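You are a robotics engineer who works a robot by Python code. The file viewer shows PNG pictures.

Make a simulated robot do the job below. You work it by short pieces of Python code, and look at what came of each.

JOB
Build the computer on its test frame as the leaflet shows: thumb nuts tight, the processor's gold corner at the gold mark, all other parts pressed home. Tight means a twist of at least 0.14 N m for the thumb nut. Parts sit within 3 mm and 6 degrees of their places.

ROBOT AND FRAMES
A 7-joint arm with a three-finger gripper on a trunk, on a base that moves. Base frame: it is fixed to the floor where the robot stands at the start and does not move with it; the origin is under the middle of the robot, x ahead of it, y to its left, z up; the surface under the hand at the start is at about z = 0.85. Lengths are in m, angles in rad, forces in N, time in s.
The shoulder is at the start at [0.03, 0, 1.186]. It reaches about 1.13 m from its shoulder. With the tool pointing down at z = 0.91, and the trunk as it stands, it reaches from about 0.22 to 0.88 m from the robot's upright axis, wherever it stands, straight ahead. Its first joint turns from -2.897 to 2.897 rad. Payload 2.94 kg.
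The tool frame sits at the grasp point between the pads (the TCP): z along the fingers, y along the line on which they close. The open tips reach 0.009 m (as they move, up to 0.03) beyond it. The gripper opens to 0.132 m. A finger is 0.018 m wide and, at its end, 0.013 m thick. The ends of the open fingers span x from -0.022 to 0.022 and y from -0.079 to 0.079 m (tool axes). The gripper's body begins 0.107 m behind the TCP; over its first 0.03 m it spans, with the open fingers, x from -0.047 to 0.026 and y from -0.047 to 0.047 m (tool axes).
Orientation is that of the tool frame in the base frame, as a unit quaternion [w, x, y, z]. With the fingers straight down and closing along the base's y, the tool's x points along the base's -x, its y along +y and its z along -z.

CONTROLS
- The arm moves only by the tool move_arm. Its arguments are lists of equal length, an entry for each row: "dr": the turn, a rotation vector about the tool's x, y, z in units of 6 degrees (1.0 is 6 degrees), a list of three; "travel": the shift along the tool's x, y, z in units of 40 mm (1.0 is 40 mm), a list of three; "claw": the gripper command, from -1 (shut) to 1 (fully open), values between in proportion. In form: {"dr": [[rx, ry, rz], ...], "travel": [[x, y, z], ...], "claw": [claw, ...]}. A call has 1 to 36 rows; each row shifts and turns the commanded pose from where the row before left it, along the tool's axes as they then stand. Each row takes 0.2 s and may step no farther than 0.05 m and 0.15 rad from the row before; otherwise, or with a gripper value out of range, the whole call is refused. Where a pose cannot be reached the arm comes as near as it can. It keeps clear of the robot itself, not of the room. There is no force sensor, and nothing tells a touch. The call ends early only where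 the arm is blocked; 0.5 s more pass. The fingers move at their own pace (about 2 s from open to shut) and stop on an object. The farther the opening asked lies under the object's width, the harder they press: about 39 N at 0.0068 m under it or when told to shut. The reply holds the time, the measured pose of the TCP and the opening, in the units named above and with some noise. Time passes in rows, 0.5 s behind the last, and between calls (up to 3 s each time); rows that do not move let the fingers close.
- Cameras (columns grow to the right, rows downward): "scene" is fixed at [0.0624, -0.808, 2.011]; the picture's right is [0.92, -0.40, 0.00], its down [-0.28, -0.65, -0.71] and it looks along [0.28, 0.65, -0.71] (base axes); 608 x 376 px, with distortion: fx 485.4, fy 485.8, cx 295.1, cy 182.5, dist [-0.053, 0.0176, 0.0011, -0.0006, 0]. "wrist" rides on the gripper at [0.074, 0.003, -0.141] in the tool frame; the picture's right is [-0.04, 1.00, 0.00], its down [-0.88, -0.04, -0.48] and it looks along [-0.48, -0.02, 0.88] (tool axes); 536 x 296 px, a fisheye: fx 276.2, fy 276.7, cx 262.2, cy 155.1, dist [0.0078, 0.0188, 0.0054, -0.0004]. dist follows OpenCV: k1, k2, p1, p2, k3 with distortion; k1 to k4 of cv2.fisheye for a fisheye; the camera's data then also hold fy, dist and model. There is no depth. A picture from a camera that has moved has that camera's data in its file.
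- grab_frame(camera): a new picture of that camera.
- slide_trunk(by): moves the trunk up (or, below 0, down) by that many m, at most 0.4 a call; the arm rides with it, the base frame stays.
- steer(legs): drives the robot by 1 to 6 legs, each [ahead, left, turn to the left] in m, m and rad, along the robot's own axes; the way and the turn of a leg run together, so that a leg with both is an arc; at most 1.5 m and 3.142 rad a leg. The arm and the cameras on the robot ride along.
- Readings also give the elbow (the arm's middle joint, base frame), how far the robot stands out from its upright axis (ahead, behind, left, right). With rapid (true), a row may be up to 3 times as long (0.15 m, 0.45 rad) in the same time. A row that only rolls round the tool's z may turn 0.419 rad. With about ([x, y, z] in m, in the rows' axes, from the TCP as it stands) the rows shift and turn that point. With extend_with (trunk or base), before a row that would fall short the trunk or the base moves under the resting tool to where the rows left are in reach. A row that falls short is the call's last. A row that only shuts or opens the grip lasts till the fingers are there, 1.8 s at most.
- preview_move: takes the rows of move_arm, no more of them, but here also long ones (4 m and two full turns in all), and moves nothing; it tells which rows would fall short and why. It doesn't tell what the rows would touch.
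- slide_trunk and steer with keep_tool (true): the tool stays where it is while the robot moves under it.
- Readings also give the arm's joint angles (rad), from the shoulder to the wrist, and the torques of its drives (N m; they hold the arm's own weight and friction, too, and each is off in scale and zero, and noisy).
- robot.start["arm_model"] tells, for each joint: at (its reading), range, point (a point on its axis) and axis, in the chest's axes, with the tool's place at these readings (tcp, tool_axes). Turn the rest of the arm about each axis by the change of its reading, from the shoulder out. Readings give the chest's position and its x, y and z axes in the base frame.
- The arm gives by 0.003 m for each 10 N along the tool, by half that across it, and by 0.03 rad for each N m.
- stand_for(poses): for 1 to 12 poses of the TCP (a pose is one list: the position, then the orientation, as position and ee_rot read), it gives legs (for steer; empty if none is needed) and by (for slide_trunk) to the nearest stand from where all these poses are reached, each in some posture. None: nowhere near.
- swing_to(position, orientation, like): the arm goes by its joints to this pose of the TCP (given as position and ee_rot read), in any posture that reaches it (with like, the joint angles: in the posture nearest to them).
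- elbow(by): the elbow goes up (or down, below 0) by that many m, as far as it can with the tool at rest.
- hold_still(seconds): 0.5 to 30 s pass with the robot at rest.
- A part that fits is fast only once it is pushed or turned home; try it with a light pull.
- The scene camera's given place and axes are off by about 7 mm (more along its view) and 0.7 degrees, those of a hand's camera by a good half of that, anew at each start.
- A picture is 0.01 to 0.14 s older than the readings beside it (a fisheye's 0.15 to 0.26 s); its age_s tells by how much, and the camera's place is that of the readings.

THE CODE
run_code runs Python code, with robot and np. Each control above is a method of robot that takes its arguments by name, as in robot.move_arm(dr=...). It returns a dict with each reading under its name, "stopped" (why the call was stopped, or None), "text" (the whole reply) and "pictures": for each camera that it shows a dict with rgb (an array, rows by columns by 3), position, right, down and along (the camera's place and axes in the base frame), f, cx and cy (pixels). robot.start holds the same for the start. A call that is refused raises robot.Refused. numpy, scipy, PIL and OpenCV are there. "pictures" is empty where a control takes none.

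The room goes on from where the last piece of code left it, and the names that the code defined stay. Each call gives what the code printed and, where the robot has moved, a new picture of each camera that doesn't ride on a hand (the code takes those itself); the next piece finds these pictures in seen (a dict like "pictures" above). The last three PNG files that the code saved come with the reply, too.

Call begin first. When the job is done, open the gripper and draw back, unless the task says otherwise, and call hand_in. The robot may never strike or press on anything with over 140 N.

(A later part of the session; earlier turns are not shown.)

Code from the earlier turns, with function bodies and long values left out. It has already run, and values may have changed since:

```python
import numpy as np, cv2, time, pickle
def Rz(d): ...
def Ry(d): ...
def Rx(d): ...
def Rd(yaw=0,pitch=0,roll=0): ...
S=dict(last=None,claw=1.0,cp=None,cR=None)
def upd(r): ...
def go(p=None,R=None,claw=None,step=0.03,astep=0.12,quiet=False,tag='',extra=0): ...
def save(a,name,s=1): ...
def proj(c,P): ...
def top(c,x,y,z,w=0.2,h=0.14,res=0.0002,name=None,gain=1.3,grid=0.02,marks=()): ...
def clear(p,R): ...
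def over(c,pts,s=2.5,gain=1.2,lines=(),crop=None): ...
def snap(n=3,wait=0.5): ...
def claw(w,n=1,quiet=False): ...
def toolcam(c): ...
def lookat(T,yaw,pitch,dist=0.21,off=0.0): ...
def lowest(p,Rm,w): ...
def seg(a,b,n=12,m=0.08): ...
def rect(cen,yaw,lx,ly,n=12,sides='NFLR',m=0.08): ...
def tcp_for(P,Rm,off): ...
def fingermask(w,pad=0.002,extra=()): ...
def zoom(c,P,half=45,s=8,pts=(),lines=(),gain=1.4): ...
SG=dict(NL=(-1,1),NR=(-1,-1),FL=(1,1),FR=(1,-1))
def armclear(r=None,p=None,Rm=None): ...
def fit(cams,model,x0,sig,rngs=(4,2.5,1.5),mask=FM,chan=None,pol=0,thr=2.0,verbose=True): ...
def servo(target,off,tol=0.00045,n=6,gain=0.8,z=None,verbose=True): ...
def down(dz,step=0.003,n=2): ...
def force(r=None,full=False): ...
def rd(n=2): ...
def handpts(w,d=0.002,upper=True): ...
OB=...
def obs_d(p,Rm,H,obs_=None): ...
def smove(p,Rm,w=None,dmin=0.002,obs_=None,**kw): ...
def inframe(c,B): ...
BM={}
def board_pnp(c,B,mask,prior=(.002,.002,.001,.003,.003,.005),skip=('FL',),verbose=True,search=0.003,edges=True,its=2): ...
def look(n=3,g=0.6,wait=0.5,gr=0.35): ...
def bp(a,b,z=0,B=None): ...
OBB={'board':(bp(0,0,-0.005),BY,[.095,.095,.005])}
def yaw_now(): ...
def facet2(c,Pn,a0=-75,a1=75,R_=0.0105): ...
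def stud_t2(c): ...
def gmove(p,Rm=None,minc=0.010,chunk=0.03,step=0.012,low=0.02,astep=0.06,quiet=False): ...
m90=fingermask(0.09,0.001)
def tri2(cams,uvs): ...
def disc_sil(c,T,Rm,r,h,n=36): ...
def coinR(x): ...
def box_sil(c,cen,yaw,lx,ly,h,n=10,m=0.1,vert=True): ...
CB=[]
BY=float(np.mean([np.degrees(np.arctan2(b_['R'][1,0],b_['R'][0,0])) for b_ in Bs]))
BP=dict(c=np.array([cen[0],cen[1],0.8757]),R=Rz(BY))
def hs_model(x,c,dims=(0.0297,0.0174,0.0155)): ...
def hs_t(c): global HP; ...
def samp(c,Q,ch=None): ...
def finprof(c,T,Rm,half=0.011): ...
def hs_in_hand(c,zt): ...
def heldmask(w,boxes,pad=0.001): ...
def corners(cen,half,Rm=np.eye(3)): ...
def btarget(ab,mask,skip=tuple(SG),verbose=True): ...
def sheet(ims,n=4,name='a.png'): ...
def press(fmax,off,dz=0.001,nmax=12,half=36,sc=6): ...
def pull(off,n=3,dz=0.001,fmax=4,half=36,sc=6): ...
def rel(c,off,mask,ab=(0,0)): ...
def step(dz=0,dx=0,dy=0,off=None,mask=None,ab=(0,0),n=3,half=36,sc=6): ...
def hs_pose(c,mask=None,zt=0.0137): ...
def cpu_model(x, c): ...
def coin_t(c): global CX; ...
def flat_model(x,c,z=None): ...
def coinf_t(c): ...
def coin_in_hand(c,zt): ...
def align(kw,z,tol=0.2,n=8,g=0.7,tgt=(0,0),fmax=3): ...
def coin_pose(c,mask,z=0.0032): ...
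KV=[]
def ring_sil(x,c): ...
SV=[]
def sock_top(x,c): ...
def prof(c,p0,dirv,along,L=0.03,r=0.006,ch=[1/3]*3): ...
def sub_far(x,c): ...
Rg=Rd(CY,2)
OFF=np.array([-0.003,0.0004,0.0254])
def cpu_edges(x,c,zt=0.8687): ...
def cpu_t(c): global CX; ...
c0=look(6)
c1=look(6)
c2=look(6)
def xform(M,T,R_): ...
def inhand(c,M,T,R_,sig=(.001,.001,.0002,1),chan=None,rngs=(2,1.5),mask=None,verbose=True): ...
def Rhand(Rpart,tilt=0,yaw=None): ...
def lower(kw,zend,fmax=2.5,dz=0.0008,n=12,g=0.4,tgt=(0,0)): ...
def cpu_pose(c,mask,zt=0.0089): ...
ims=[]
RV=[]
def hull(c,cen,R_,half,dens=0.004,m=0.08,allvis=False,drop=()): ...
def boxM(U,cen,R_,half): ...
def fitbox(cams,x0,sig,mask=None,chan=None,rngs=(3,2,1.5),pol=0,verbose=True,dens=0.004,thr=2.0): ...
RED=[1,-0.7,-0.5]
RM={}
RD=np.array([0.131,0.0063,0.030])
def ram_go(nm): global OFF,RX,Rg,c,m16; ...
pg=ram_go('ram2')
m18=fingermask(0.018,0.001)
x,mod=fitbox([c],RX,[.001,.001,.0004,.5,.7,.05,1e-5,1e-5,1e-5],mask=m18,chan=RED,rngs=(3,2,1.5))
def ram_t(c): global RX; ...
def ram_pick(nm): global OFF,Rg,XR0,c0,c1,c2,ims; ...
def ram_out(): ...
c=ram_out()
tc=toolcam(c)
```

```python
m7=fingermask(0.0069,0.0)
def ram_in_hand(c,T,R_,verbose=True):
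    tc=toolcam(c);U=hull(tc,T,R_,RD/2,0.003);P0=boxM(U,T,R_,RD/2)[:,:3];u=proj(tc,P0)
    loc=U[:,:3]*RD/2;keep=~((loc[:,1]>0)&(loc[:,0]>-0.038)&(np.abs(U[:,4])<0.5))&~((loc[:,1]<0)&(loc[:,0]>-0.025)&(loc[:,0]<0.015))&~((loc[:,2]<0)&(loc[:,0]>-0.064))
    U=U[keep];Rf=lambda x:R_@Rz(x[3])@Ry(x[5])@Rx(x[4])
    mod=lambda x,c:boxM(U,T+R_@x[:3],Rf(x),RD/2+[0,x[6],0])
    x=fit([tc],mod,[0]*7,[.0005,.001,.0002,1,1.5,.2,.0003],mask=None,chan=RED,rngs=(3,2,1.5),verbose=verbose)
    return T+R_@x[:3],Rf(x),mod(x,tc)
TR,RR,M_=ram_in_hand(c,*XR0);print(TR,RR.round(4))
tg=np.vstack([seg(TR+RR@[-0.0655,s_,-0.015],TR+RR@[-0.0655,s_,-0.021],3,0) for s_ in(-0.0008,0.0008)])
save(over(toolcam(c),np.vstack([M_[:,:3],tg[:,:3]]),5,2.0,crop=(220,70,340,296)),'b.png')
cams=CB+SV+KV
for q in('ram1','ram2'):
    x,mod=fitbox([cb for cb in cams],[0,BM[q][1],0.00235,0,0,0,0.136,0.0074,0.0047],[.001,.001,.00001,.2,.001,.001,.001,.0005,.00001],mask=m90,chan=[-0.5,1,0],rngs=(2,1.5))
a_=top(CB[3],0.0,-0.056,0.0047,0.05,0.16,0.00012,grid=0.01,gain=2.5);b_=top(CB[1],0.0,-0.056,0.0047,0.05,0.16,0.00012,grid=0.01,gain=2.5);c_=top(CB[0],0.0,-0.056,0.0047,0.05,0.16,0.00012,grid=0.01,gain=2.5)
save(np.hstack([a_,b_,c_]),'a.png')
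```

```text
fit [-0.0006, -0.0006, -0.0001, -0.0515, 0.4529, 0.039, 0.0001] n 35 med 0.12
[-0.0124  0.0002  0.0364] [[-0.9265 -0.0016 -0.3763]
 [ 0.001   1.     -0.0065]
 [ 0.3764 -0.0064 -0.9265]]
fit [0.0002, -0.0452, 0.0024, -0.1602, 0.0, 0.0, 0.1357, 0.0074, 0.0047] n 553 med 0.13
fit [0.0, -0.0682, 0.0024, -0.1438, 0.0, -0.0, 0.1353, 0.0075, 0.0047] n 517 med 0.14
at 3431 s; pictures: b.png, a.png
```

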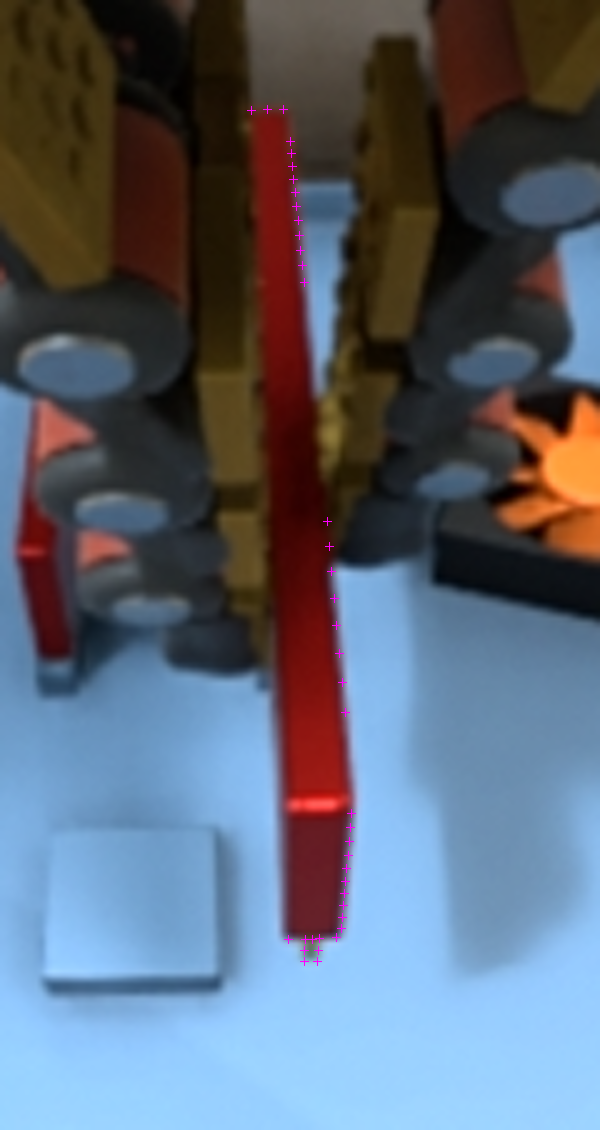

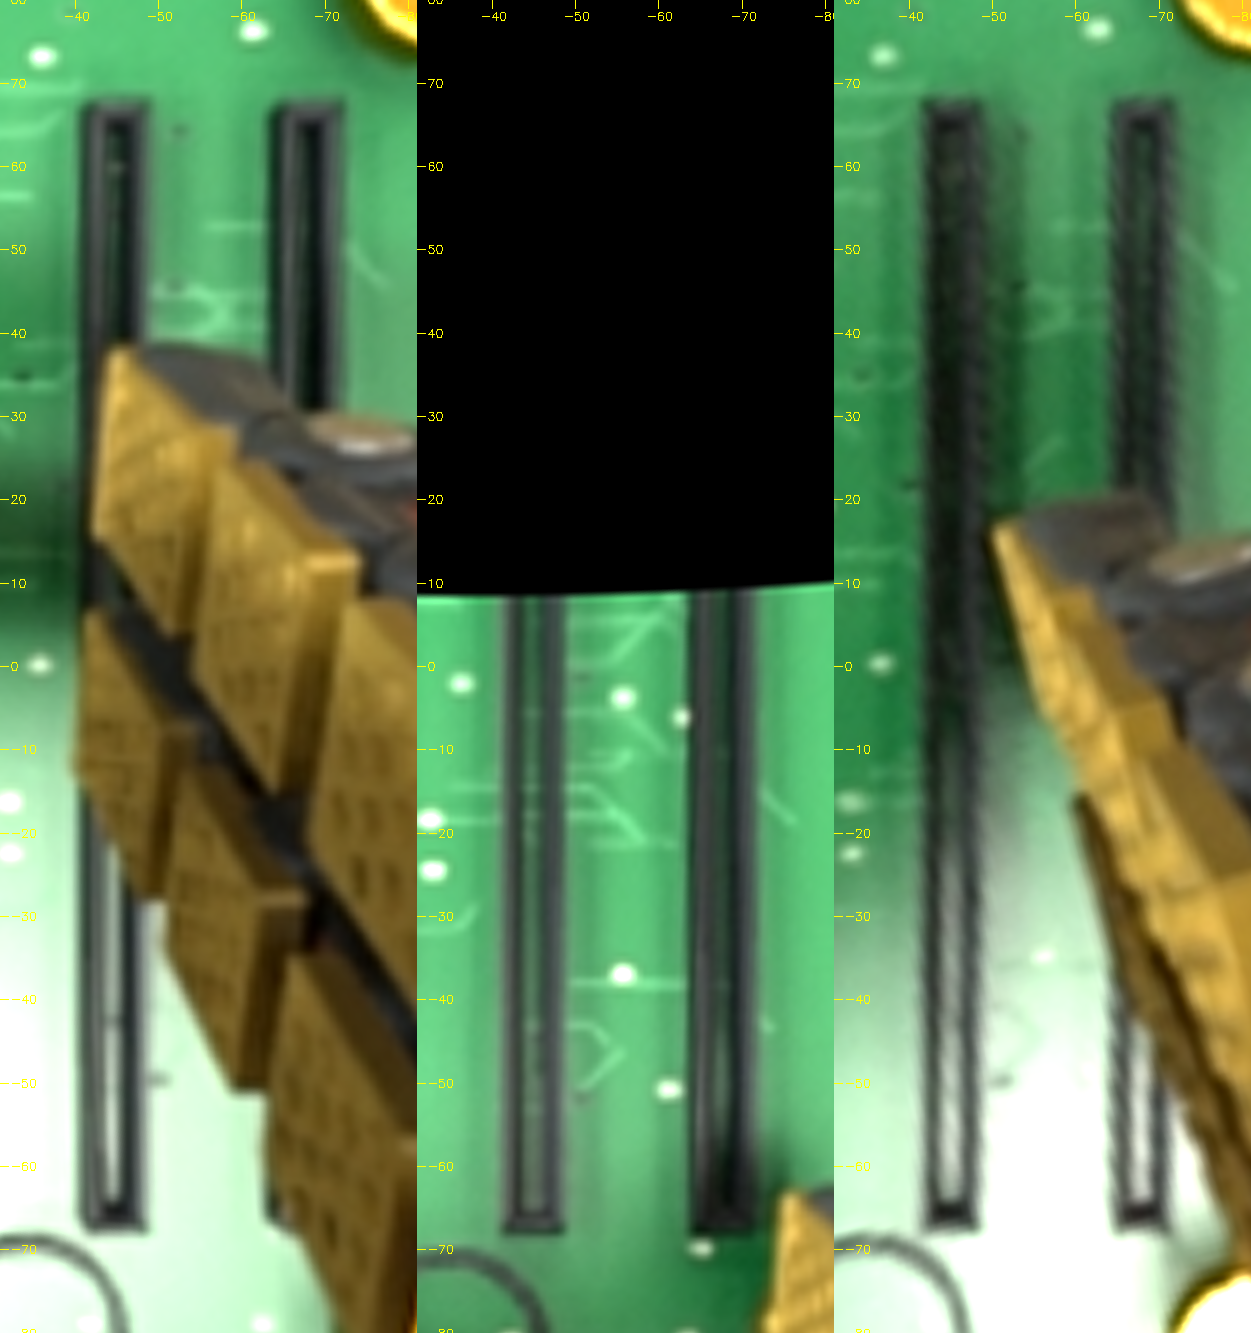

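```python
def relpose(c,T,R_,mask,skip=()):
    B_=board_pnp(c,BP,mask,skip=tuple(SG)+tuple(skip),edges='NFLR',verbose=False)
    return B_['R'].T@(c['tp']+c['tR']@T-B_['c']),B_['R'].T@c['tR']@R_,B_
def ypr(Rr): return np.degrees([np.arctan2(Rr[1,0],Rr[0,0]),np.arcsin(Rr[2,0]),np.arcsin(Rr[2,1])])
PT={}
def pstep(dz=0,dx=0,dy=0,dyaw=0,dtilt=0,droll=0,n=3,piv=None,quiet=False):
    "move the held part in board axes (mm, deg); tilt>0 raises its +a side, roll>0 its +b side"
    T,R_=PT['T'],PT['R'];pv=T+R_@(PT['piv'] if piv is None else np.array(piv));Pw=S['cp']+S['cR']@pv;Bm=Rz(BY)
    Rn=Bm@Rz(dyaw)@Ry(-dtilt)@Rx(droll)@Bm.T@S['cR']
    go(Pw+Bm@np.array([dx,dy,-dz])*1e-3-Rn@pv,Rn,step=0.003,astep=0.03,quiet=True);c=snap(n);c['F']=force(c['r']);c['e']=(c['tp']-S['cp'])*1e3
    q,Rr,B_=relpose(c,T,R_,PT['mask'],PT.get('skip',()));c['B']=B_;c['ang']=ypr(Rr)-[PT.get('yaw',0),0,0]
    c['pts']=np.array([(q+Rr@a_-b_)*1e3 for a_,b_ in PT['pts']]);c['q']=c['pts'][0]
    ims.append(PT['view'](c))
    if not quiet: print(' | '.join(str(v.round(2)) for v in c['pts']),'ang',c['ang'].round(2),'ez %.1f'%c['e'][2],'F',c['F'].round(1),'op',c['r']['opening'],'cl %.0f'%(armclear()*1e3))
    return c
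def palign(z,tilt=0,roll=0,tgt=(0,0),tol=0.3,n=6,g=0.6,fmax=3,atol=0.15):
    c=pstep()
    for i in range(n):
        q=c['q'];an=c['ang'];ex,ey,ez=tgt[0]-q[0],tgt[1]-q[1],q[2]-z
        if max(abs(ex),abs(ey))<tol and abs(ez)<0.8 and abs(an[0])<atol and abs(an[1]-tilt)<0.4 and abs(an[2]-roll)<0.5: return c,True
        if c['F'][2]>fmax: return c,False
        gg=lambda e:e*(0.9 if abs(e)>1.5 else g)
        c=pstep(ez*0.85,gg(ex),gg(ey),-an[0]*0.7,(tilt-an[1])*0.7,(roll-an[2])*0.6)
    return c,False
def ram_setup(b_):
    sl=np.array([0.0001,b_,0]);Rs=Rz(-0.15)
    PT.clear();PT.update(T=TR,R=RR,piv=np.array([-0.065,0,-0.021]),yaw=-0.15,pts=[(np.array([s_*0.065,0,-0.021]),sl+Rs@[s_*0.065,0,0]) for s_ in(-1,1)],
      mask=heldmask(0.0069,[corners(TR+RR@[0,0,-0.003],[0.066,0.004,0.0185],RR)]),view=lambda c:over(toolcam(c),[],4,2.0,crop=(245,206,325,296)),skip=('sock',))
ram_setup(-0.0682);NP=TR+RR@PT['piv']
Rm=Rhand(RR,2);Tn=bp(-0.065,-0.068)
gmove([0.48,0.03,0.985],Rm,chunk=0.1,step=0.02)
gmove(tcp_for(Tn+[0,0,0.055],Rm,NP),Rm,chunk=0.15,step=0.03);look()
gmove(tcp_for(Tn+[0,0,0.018],Rm,NP),Rm);c=look()
ims=[];c,ok=palign(8,tilt=2,tgt=(1.2,0));print(ok)
cb=inframe(c,c['B']);save(over(cb,np.vstack([rect([0,b_,0.0047],-0.15,0.1355,0.0074,20)[:,:3] for b_ in(-0.0452,-0.0682)]),3,1.8,crop=(60,60,420,296)),'a.png')
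```

```text
gmove min clear 0.125   q [-0.03, -0.67, 1.424, 0.944, 0.054, 1.026, -0.15] elbow [-0.0476, 0.0006, 1.246] chest z 0.9323 shelf clear 0.125
gmove min clear 0.133   q [0.485, -0.368, 1.293, 0.777, 0.271, 1.108, -0.726] elbow [0.0199, -0.0579, 1.2463] chest z 0.9328 shelf clear 0.138
gmove min clear 0.139   q [0.485, -0.379, 1.342, 0.824, 0.284, 1.025, -0.754] elbow [0.0214, -0.0565, 1.2385] chest z 0.939 shelf clear 0.140
[-1.06 -0.5  18.16] | [-1.13 -0.06 22.38] ang [ 0.2   1.86 -0.08] ez -0.3 F [-0.1  0.1 -0.6] op 0.0069 cl 140
[1.59 0.12 9.5 ] | [ 1.52  0.72 13.7 ] ang [0.26 1.85 0.1 ] ez 0.3 F [-0.3  0.  -0.3] op 0.0069 cl 138
[1.28 0.33 8.51] | [ 1.19 -0.3  13.27] ang [-0.28  2.1  -0.2 ] ez 1.1 F [ 0.1 -0.1 -0.4] op 0.0069 cl 139
[1.65 0.27 7.59] | [ 1.54  0.76 12.93] ang [0.21 2.35 0.3 ] ez 0.8 F [ 0.2 -0.1 -0.2] op 0.0069 cl 142
[ 1.24 -0.59  8.3 ] | [ 1.17 -0.14 12.72] ang [ 0.2   1.95 -0.21] ez 0.3 F [-0.5  0.1 -0.3] op 0.0069 cl 139
[ 1.5  -0.34  8.18] | [ 1.43 -0.92 12.38] ang [-0.26  1.85  0.01] ez 0.4 F [ 0.1 -0.  -0.5] op 0.0069 cl 138
[0.62 0.05 8.62] | [ 0.55 -0.65 12.89] ang [-0.31  1.88 -0.16] ez 0.2 F [ 0.1  0.1 -0.1] op 0.0069 cl 138
False
at 3446 s; pictures: scene, a.png
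```

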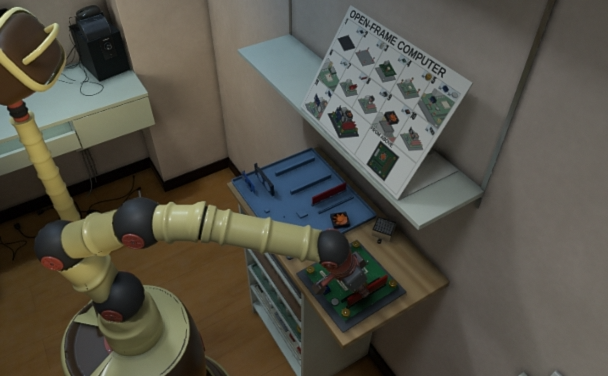

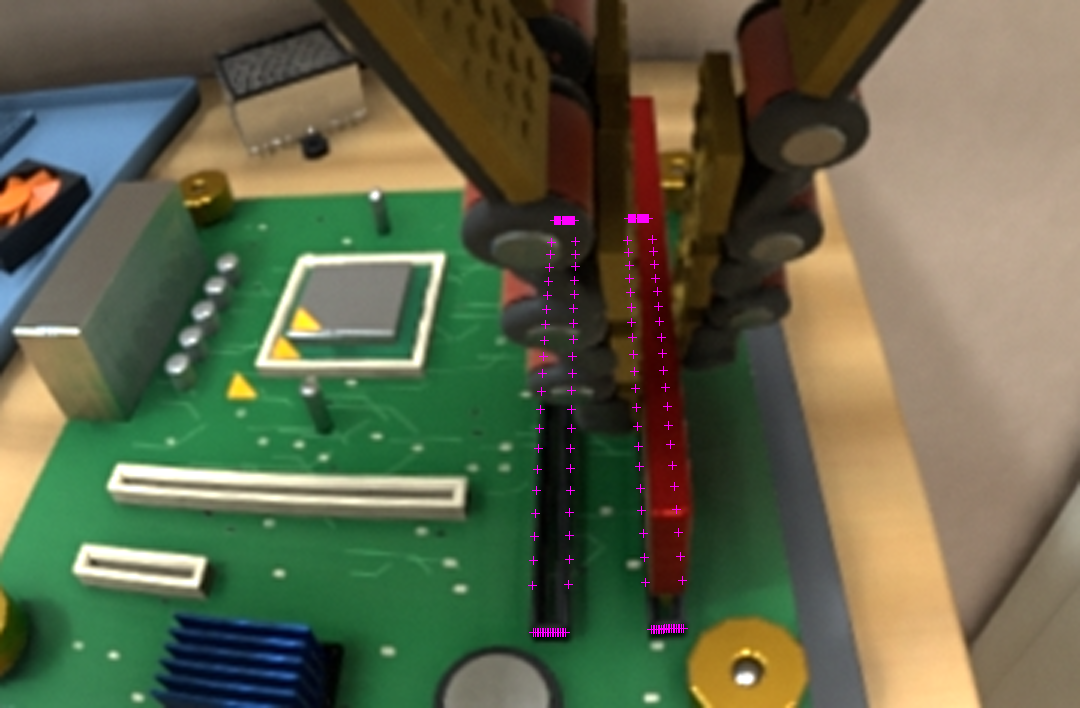

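```python
def plower(zend,fmax=2.5,dz=0.8,n=12,g=0.4,tgt=(0,0),gy=0.3):
    c=pstep(quiet=True)
    for i in range(n):
        q=c['q'];c=pstep(dz,(tgt[0]-q[0])*g,(tgt[1]-q[1])*g,-c['ang'][0]*gy)
        if c['F'][2]>fmax: print('contact');break
        if c['q'][2]<zend: break
    return c
ims=[];c=plower(2.6,tgt=(1.0,0));sheet(ims[-8:])
```

```text
[ 0.75 -0.29  7.53] | [ 0.69  0.29 11.64] ang [ 0.26  1.81 -0.05] ez -0.5 F [-0.1  0.1 -0.4] op 0.0069 cl 140
[ 0.92 -0.14  6.58] | [ 0.86  0.31 10.66] ang [0.2  1.79 0.04] ez -0.3 F [-0.8  0.6  0.8] op 0.0069 cl 139
[ 1.01 -0.14  5.69] | [0.94 0.42 9.78] ang [0.24 1.8  0.  ] ez 0.4 F [-0.6  0.7 -0.3] op 0.0069 cl 139
[ 1.07 -0.13  5.12] | [1.01 0.43 9.01] ang [ 0.24  1.72 -0.01] ez 0.0 F [-0.7  0.5  0.9] op 0.0069 cl 139
[1.1  0.39 4.33] | [1.04 0.05 8.32] ang [-0.15  1.76 -0.03] ez 0.5 F [-0.8  0.6  0.7] op 0.0069 cl 139
[1.03 0.35 3.47] | [0.96 0.21 7.73] ang [-0.06  1.88  0.18] ez 0.6 F [-0.7  2.   1.5] op 0.0069 cl 140
[0.91 0.43 3.34] | [0.83 0.17 7.72] ang [-0.12  1.93  0.08] ez 1.3 F [-1.3  1.   2.1] op 0.0069 cl 140
[0.76 0.39 3.  ] | [0.67 0.11 7.77] ang [-0.12  2.1   0.01] ez 1.9 F [-1.6  0.6  3.4] op 0.0069 cl 142
contact
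at 3454 s; pictures: scene, a.png
```

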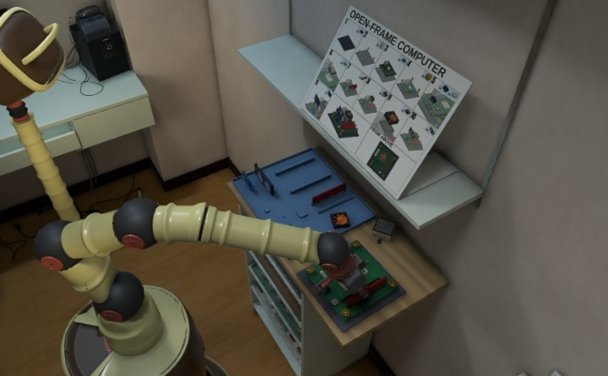

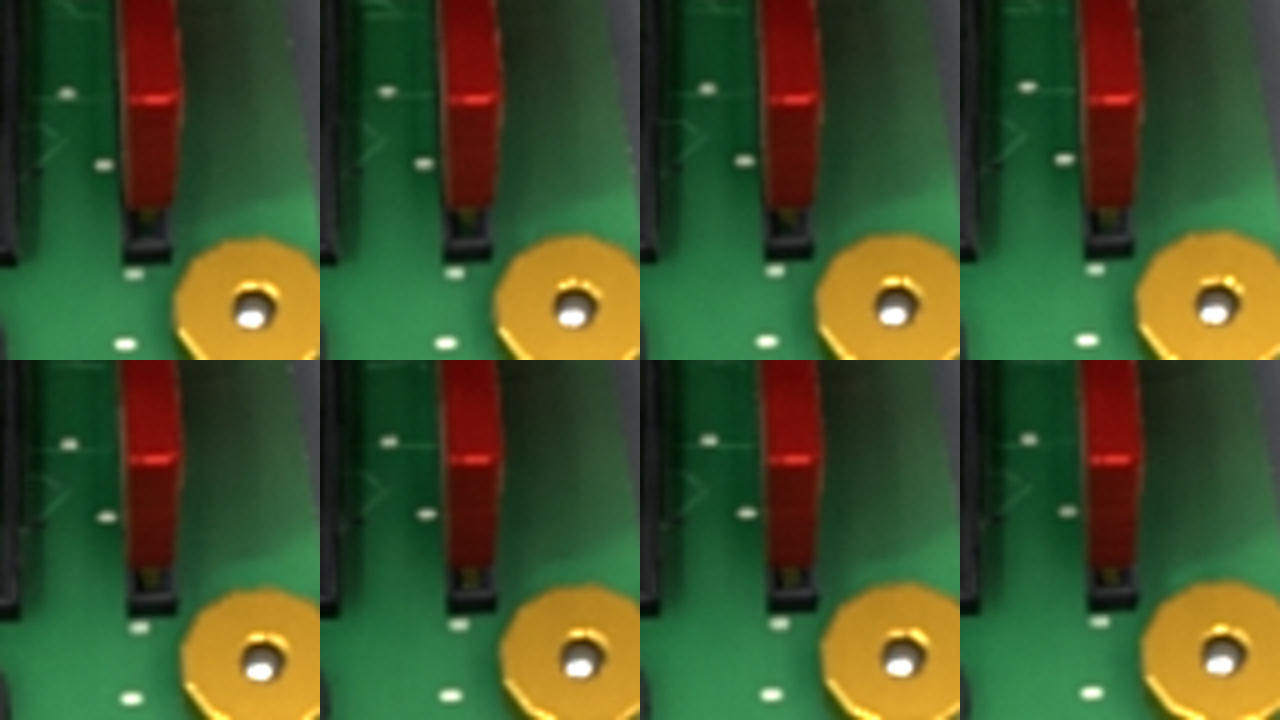

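```python
ims=[];c=pstep(-0.8,-0.5,-0.1);c=pstep(0,-0.5,-0.1);c=pstep(0,-0.3,0);c=pstep(0.6);c=pstep(0.6)
save(over(inframe(c,c['B']),[],4,2.0,crop=(200,80,380,296)),'a.png')
```

```text
[0.34 0.32 2.79] | [0.26 0.23 7.39] ang [-0.04  2.03  0.12] ez 0.5 F [-0.7  1.7  1.6] op 0.0069 cl 142
[0.28 0.2  2.63] | [0.2  0.16 7.09] ang [-0.02  1.97  0.2 ] ez 0.7 F [-1.1  2.   1.9] op 0.0069 cl 142
[0.24 0.24 2.58] | [0.17 0.15 6.98] ang [-0.04  1.94  0.16] ez 0.7 F [-1.6  2.2  1.8] op 0.0069 cl 142
[0.15 0.17 2.71] | [0.08 0.08 7.07] ang [-0.04  1.92  0.14] ez 1.3 F [-2.   2.   2.1] op 0.0069 cl 142
[-0.05 -0.02  2.49] | [-0.12  0.13  6.78] ang [0.07 1.89 0.23] ez 1.7 F [-0.8  2.1  2.1] op 0.0069 cl 141
at 3458 s; pictures: scene, a.png
```

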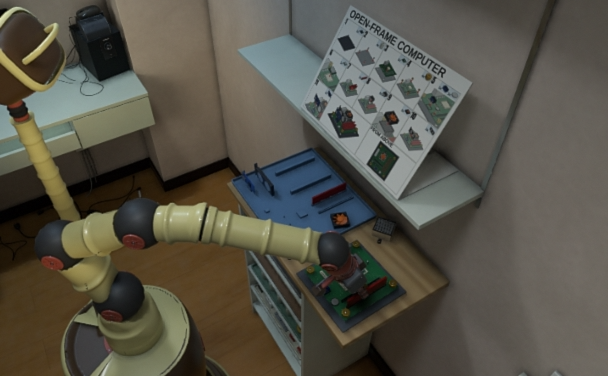

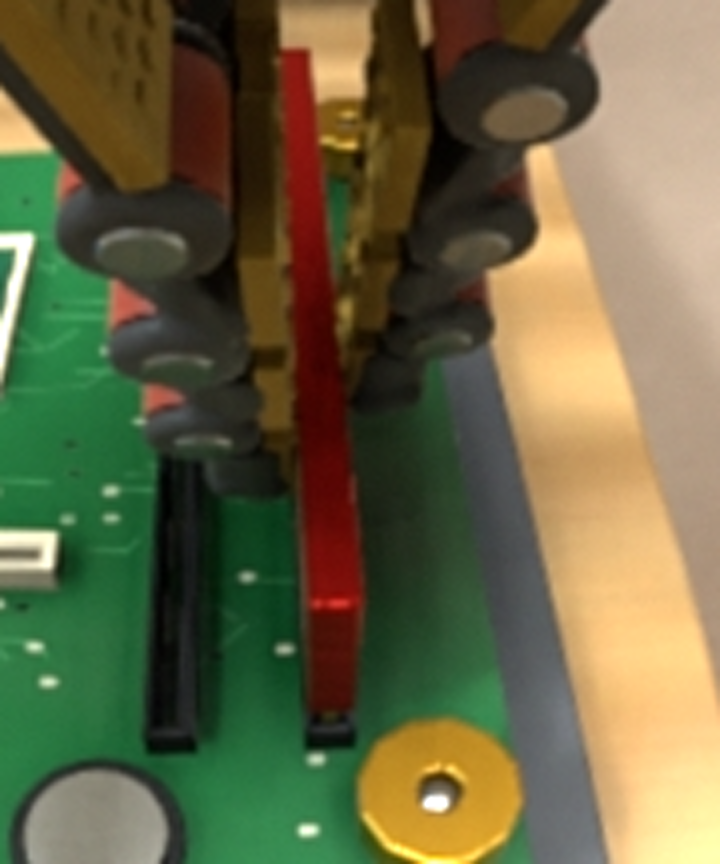

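```python
ims=[]
for i in range(4):
    c=pstep(0,0,0.1 if c['F'][1]>1.5 else 0,dtilt=-0.48)
    if c['F'][2]>8: break
PT['piv']=np.array([0,0,-0.021])
for i in range(8):
    c=pstep(0.8)
    if c['F'][2]>8: break
sheet(ims[-8:])
```

```text
[-0.2   0.19  2.51] | [-0.27  0.14  6.67] ang [-0.02  1.83  0.1 ] ez 2.1 F [-1.1  1.1  2.7] op 0.0069 cl 141
[-0.91  0.23  2.58] | [-0.92  0.13  4.52] ang [-0.04  0.86 -0.07] ez 0.9 F [-0.   0.7  2.6] op 0.0069 cl 137
[-0.53  0.41  2.32] | [-0.53  0.25  2.64] ang [-0.07  0.14  0.21] ez 1.3 F [-3.1  2.3  3.5] op 0.0069 cl 133
[-0.5   0.31  2.37] | [-0.5   0.5   2.34] ang [ 0.08 -0.01  0.35] ez 1.2 F [-4.9  2.1  2.6] op 0.0069 cl 132
[-0.54  0.29  2.45] | [-0.54  0.48  2.46] ang [0.08 0.   0.32] ez 2.0 F [-5.6  1.9  4.6] op 0.0069 cl 132
[-0.62  0.3   2.63] | [-0.61  0.4   2.58] ang [ 0.05 -0.02  0.21] ez 2.8 F [-6.   2.4  6. ] op 0.0069 cl 132
[-0.61  0.28  2.58] | [-0.61  0.41  2.61] ang [0.06 0.02 0.22] ez 3.6 F [-6.7  2.3  8.1] op 0.0069 cl 132
at 3464 s; pictures: scene, a.png
```

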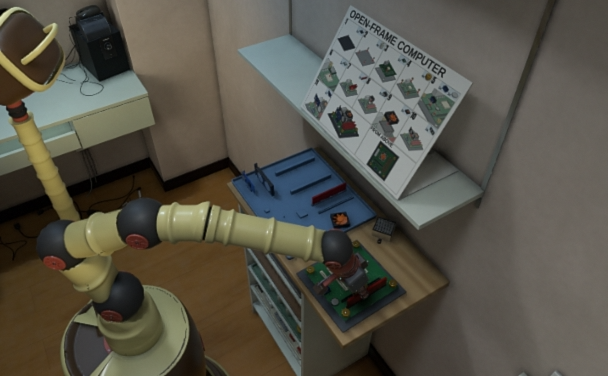

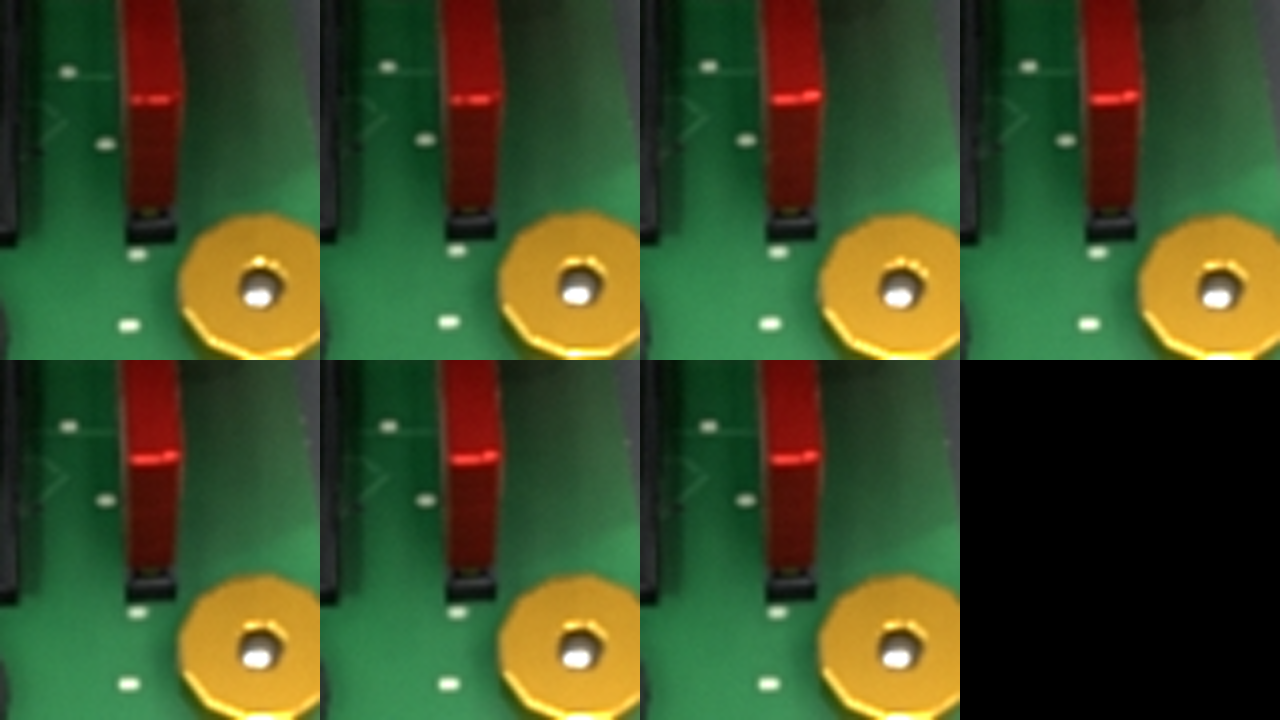

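```python
ims=[];pstep(0,-0.3,0.2)
for i in range(12):
    c=pstep(1.2)
    if c['F'][2]>27 or c['q'][2]<1.0: break
sheet(ims[-8:])
```

```text
[-0.6   0.3   2.48] | [-0.6   0.4   2.66] ang [0.04 0.08 0.17] ez 3.5 F [-2.9  0.8  7.5] op 0.0069 cl 134
[-0.61  0.31  2.5 ] | [-0.61  0.38  2.77] ang [0.03 0.12 0.11] ez 4.7 F [-3.   0.7  9.2] op 0.0069 cl 134
[-0.58  0.3   2.42] | [-0.58  0.4   2.76] ang [0.04 0.15 0.13] ez 5.9 F [-3.6  1.  11.1] op 0.0069 cl 133
[-0.52  0.31  2.3 ] | [-0.52  0.44  2.65] ang [0.06 0.16 0.16] ez 7.4 F [-3.8  1.  12.4] op 0.0069 cl 133
[-0.53  0.28  2.32] | [-0.53  0.42  2.75] ang [0.06 0.19 0.14] ez 8.6 F [-3.9  0.8 14.3] op 0.0069 cl 134
[-0.42  0.3   2.1 ] | [-0.42  0.41  2.62] ang [0.05 0.23 0.15] ez 9.8 F [-3.3  1.3 15.5] op 0.0069 cl 134
[-0.49  0.25  2.25] | [-0.5   0.34  2.77] ang [0.04 0.23 0.05] ez 10.1 F [-3.8  2.5 19. ] op 0.0069 cl 134
[-0.42  0.22  2.08] | [-0.42  0.34  2.89] ang [0.05 0.35 0.07] ez 11.3 F [-7.1  2.9 21.4] op 0.0069 cl 134
[-0.34  0.23  1.96] | [-0.34  0.35  2.83] ang [0.05 0.38 0.09] ez 12.9 F [-6.7  2.9 23.5] op 0.0069 cl 134
[-0.31  0.24  1.92] | [-0.31  0.27  3.  ] ang [ 0.01  0.48 -0.04] ez 14.0 F [-7.3  1.8 24.9] op 0.0069 cl 135
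[-0.29  0.16  1.83] | [-0.3   0.11  3.2 ] ang [-0.02  0.61 -0.1 ] ez 15.6 F [-6.3  1.8 27.9] op 0.0069 cl 135
at 3474 s; pictures: scene, a.png
```

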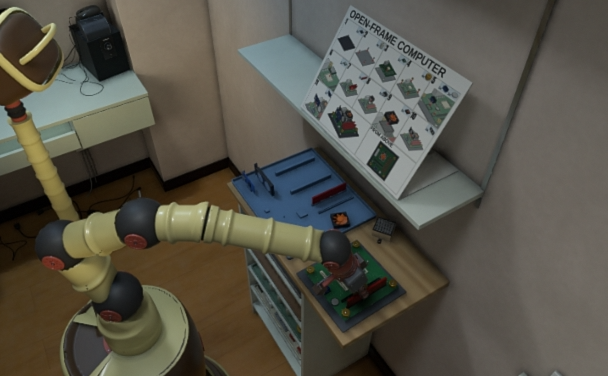

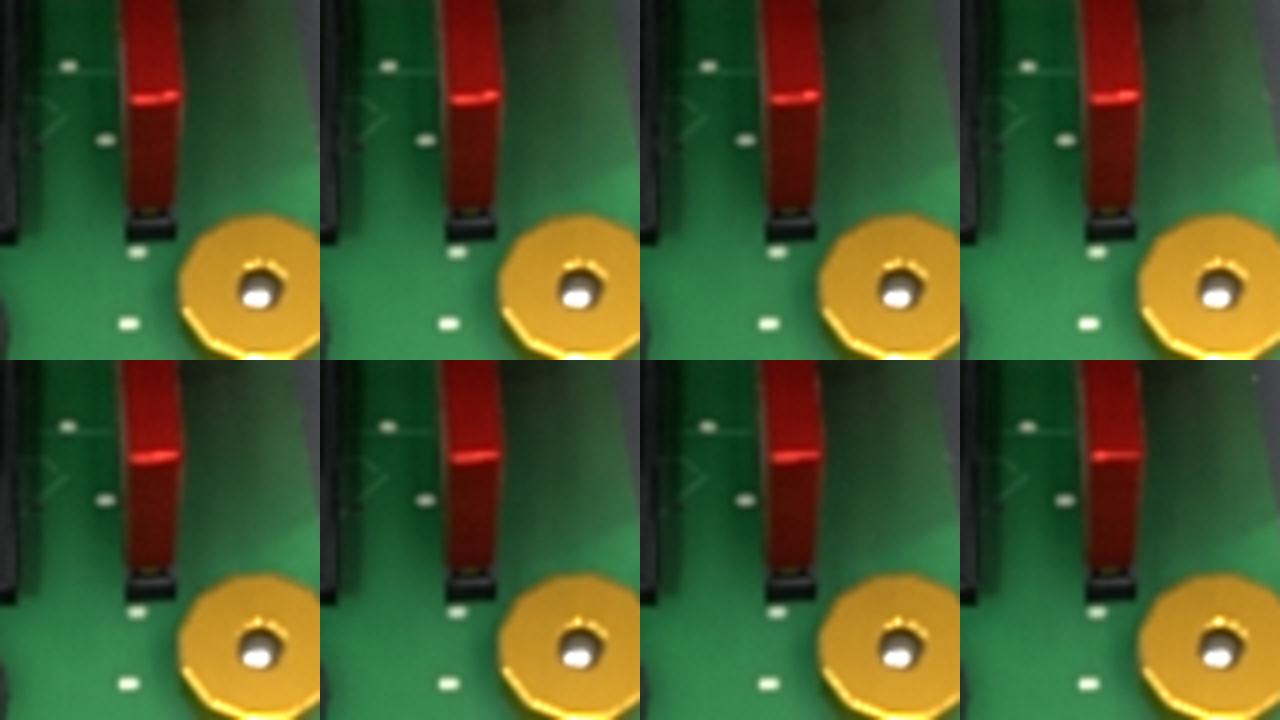

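```python
ims=[];pstep(-8);pstep(-6)
for i in range(8):
    c=pstep(-0.7)
    if c['F'][2]<-3.5 or c['pts'][:,2].mean()>3.6: break
```

```text
[-0.23  0.19  1.78] | [-0.24  0.24  3.2 ] ang [0.02 0.62 0.07] ez 8.0 F [-5.   1.6 14.8] op 0.0069 cl 135
[-0.32  0.27  2.08] | [-0.32  0.31  3.11] ang [0.02 0.45 0.1 ] ez 2.0 F [-1.   0.4  3.6] op 0.0069 cl 135
[-0.26  0.31  1.95] | [-0.27  0.38  3.1 ] ang [0.03 0.51 0.17] ez 0.5 F [-0.6  0.2  2.1] op 0.0069 cl 135
[-0.31  0.28  2.03] | [-0.31  0.35  3.01] ang [0.03 0.43 0.19] ez -0.2 F [-0.5  0.3  2. ] op 0.0069 cl 135
[-0.37  0.3   2.13] | [-0.37  0.3   3.02] ang [-0.    0.39  0.15] ez -0.9 F [-0.3  0.5 -0.5] op 0.0069 cl 135
[-0.33  0.46  2.05] | [-0.34  0.13  2.8 ] ang [-0.14  0.33  0.1 ] ez -1.5 F [-1.4  1.1 -3.7] op 0.0069 cl 134
at 3480 s; pictures: scene
```

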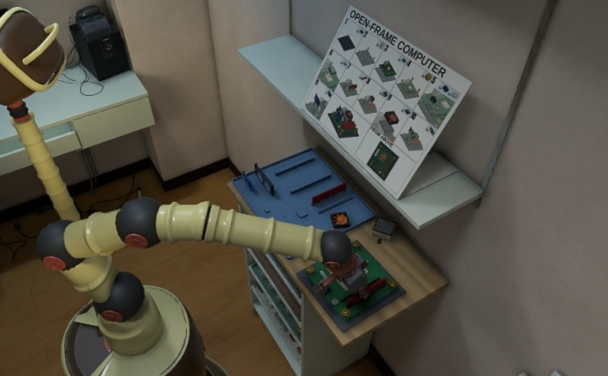

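```python
c=pstep(-0.7);c=pstep(2.0)
claw(0.016,quiet=True);c=pstep()
gmove(S['cp']+[-0.01,-0.002,0.035],step=0.008);claw(0.09,quiet=True);QV=[]
OBB['ram2']=(bp(0,-0.0682,0.02),BY,[0.066,0.0035,0.02])
T=bp(-0.01,-0.06,0.015)
for yw,pt,d in((-45,35,0.25),(50,35,0.25)):
    p,Rm=lookat(T,yw,pt,d,10);print(p,lowest(p,Rm,0.09),clear(p,Rm))
    if lowest(p,Rm,0.09)<0.925 or clear(p,Rm)<0.015: print('skip');continue
    gmove(p,Rm,chunk=0.05,step=0.03,astep=0.12,quiet=True);c=look(8);B_=board_pnp(c,BP,m90,skip=tuple(SG)+('ram1','ram2'),edges='NFLR');QV.append(inframe(c,B_))
x,mod=fitbox(QV,[0,-0.068,0.023,0,0,0,*RD],[.001,.001,.002,.3,.5,.5,.001,.0003,.001],mask=m90,chan=RED,rngs=(4,2.5,1.5))
sheet([over(cb,mod(x,cb)[::3,:3],4,1.8,crop=(180,110,380,270)) for cb in QV]+[over(cb,[],4,2.3,crop=(180,110,380,270)) for cb in (RV[0],RV[2])],2)
```

```text
[-0.42  0.41  2.23] | [-0.42  0.08  3.01] ang [-0.15  0.34  0.07] ez -2.2 F [-1.6  1.1 -4.3] op 0.0069 cl 134
[-0.47  0.4   2.35] | [-0.47  0.    2.99] ang [-0.17  0.29  0.02] ez -0.2 F [-2.6  1.5 -0.4] op 0.0069 cl 134
[-0.29  0.34  1.4 ] | [-0.29  0.05  1.96] ang [-0.13  0.25  0.14] ez -0.7 F [-0.2  0.1  0.2] op 0.0158 cl 133
gmove min clear 0.138   q [0.489, -0.372, 1.29, 0.836, 0.26, 1.077, -0.731] elbow [0.0187, -0.0572, 1.2469] chest z 0.9346 shelf clear 0.143
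[ 0.4612 -0.1764  0.967 ] 0.9339061093551865 0.13803225857755413
board d mm [ 0.15 -0.69 -0.59] deg [ 0.09  0.27 -0.02] blobs 15 med 0.42
[ 0.4693 -0.2794  0.967 ] 0.9339061093551865 0.15295206040348247
board d mm [-0.1  -0.64  1.43] deg [ 0.02  0.18 -0.  ] blobs 8 med 0.59
fit [-0.0005, -0.0677, 0.0231, -0.1869, -0.0344, -0.0458, 0.1314, 0.0062, 0.029] n 160 med 0.12
at 3500 s; pictures: scene, a.png
```

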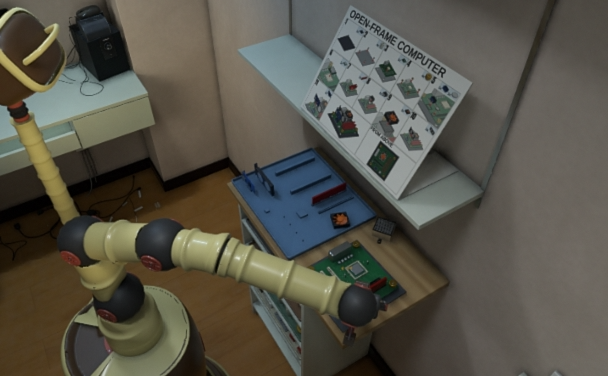

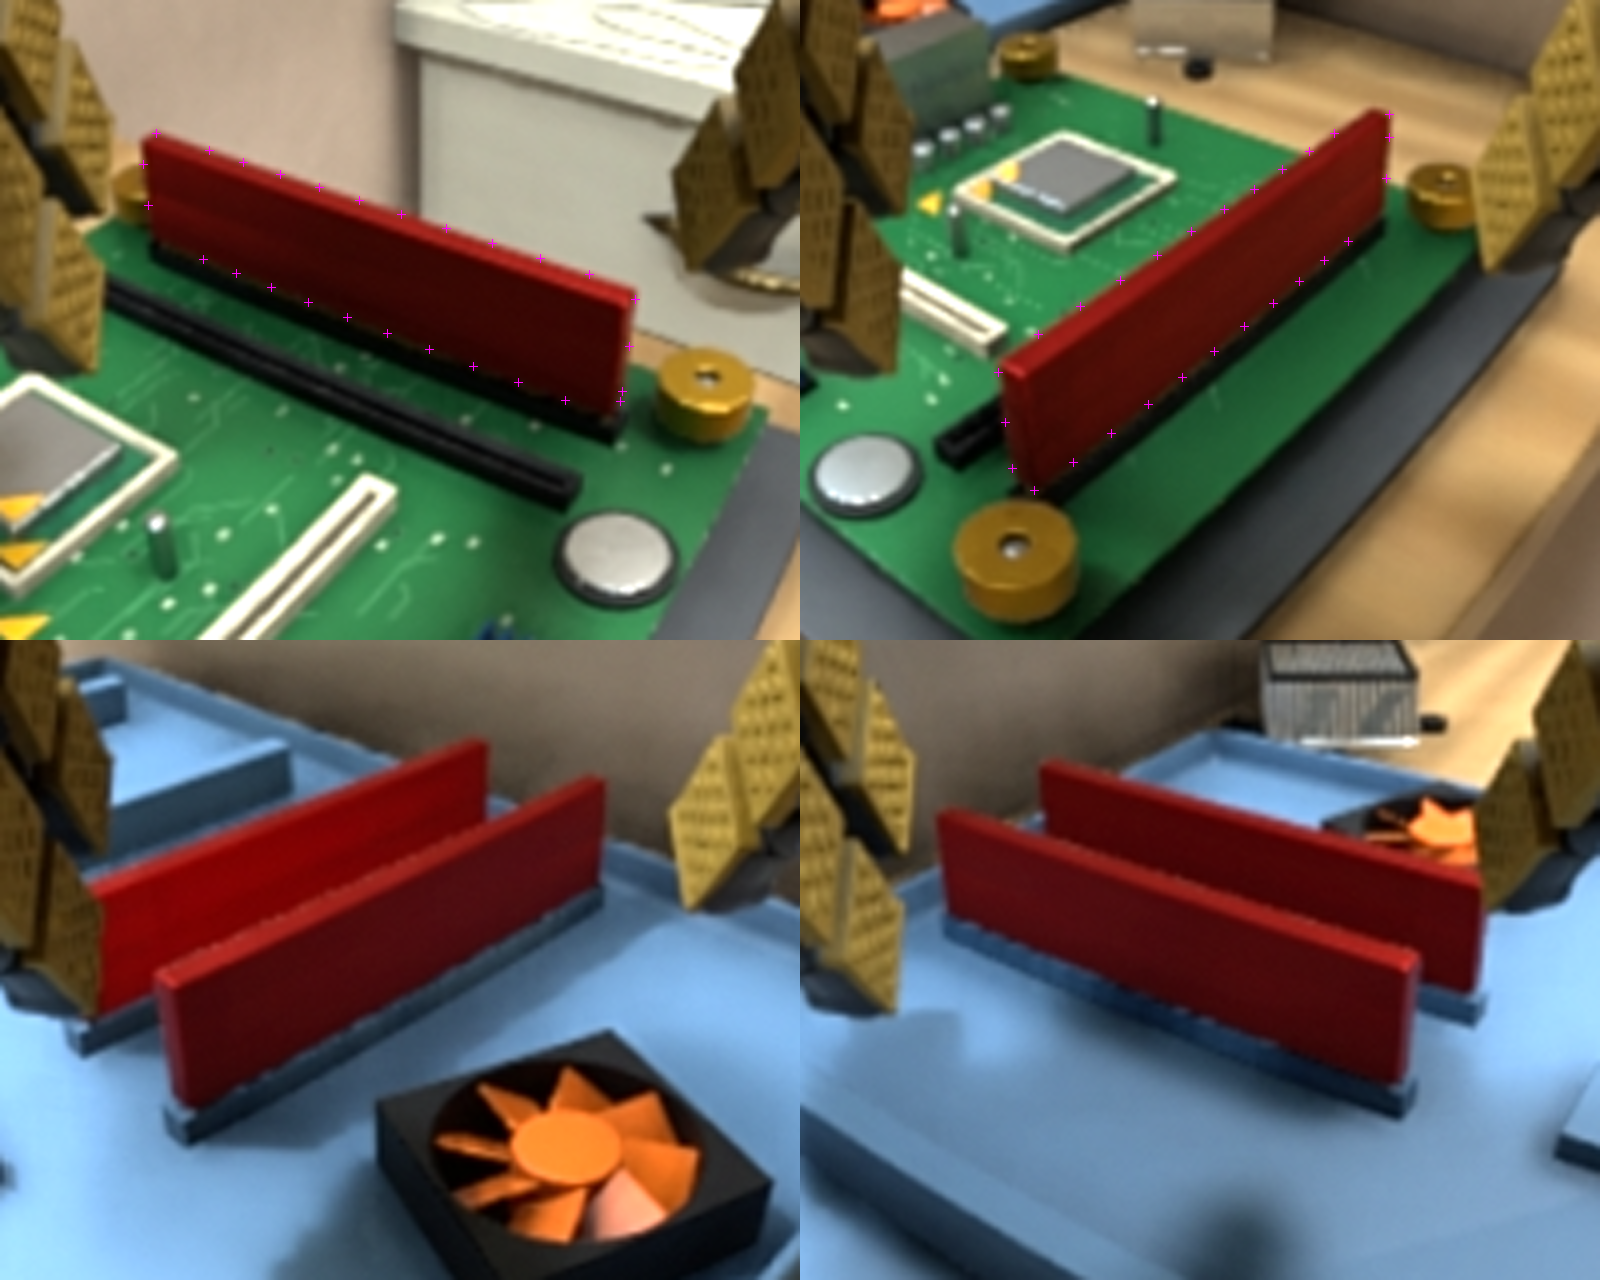

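```python
gmove([0.46,-0.20,0.985],Rd(10,25),chunk=0.08,step=0.03,astep=0.12,quiet=True)
gmove([0.47,0.14,0.985],Rd(7,27),chunk=0.15,step=0.03,quiet=True)
pg=ram_go('ram1')
gmove([0.52,0.15,0.96],Rd(7,28),chunk=0.05,step=0.02,astep=0.12);claw(0.018,quiet=True);upd(robot.elbow(by=-0.05));look()
smove(pg+[-0.024,-0.003,0.03],Rd(7,22),obs_=OB);c=look(6)
RX,mod=fitbox([c],RX,[.001,.001,.0004,.5,.7,.05,1e-5,1e-5,1e-5],mask=m18,chan=RED,rngs=(3,2,1.5))
ram_pick('ram1')
```

```text
clear [np.float64(0.019), np.float64(0.0101), np.float64(0.0021)] (np.float64(0.0171159051100035), 'floor')
gmove min clear 0.088   q [-0.271, -0.449, 1.236, 1.052, -0.098, 0.819, 0.197] elbow [-0.0043, 0.0251, 1.2722] chest z 0.9398 shelf clear 0.088
fingers 10.3 mm from ram1; gmove min clear 0.028   q [-0.25, -0.311, 1.382, 0.679, -0.052, 1.007, 0.147] elbow [0.0523, 0.0355, 1.2246] chest z 0.9401 shelf clear 0.028
fit [0.6074, 0.1597, 0.8768, 6.9649, -0.3684, 0.0044, 0.131, 0.0063, 0.03] n 80 med 0.12
gmove min clear 0.017   q [-0.246, -0.23, 1.365, 0.644, -0.052, 0.977, 0.145] elbow [0.0738, 0.0414, 1.2174] chest z 0.9408 shelf clear 0.017
gmove min clear 0.020   q [-0.244, -0.209, 1.365, 0.639, -0.052, 0.962, 0.143] elbow [0.0787, 0.0431, 1.2125] chest z 0.9408 shelf clear 0.020
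  servo d [-0.32  0.21 -3.01]
  servo d [-0.28 -0.27 -0.49]
[ 0.6084  0.1597  0.8767  6.987  -0.6903  0.007   0.131   0.0063  0.03  ] [ 0.0163 -0.0925 -0.0983] 7.021240324287373
claw 0.0000 t=3522 p [0.5827 0.1577 0.9051] open 0.0065  err mm [-0.6  1.2 -0.8] deg [-0.03  0.12 -0.  ] 
[ 0.2652  0.0795 -0.3774]
  err [-0.3 -0.6 -0.1] F [ 0.5  0.3 -0.2] t7 0.06 open 0.0065 0.022
  err [ 0.1 -0.3  0.6] F [ 0.2  0.6 -0.2] t7 -0.01 open 0.0065 0.019
  err [-0.5 -0.8  0.3] F [-0.4  0.2  0.4] t7 0.01 open 0.0065 0.018
  err [-0.6 -0.3  0.1] F [-0.1  0.1 -0. ] t7 -0.04 open 0.0065 0.017
at 3527 s; pictures: scene, a.png
```

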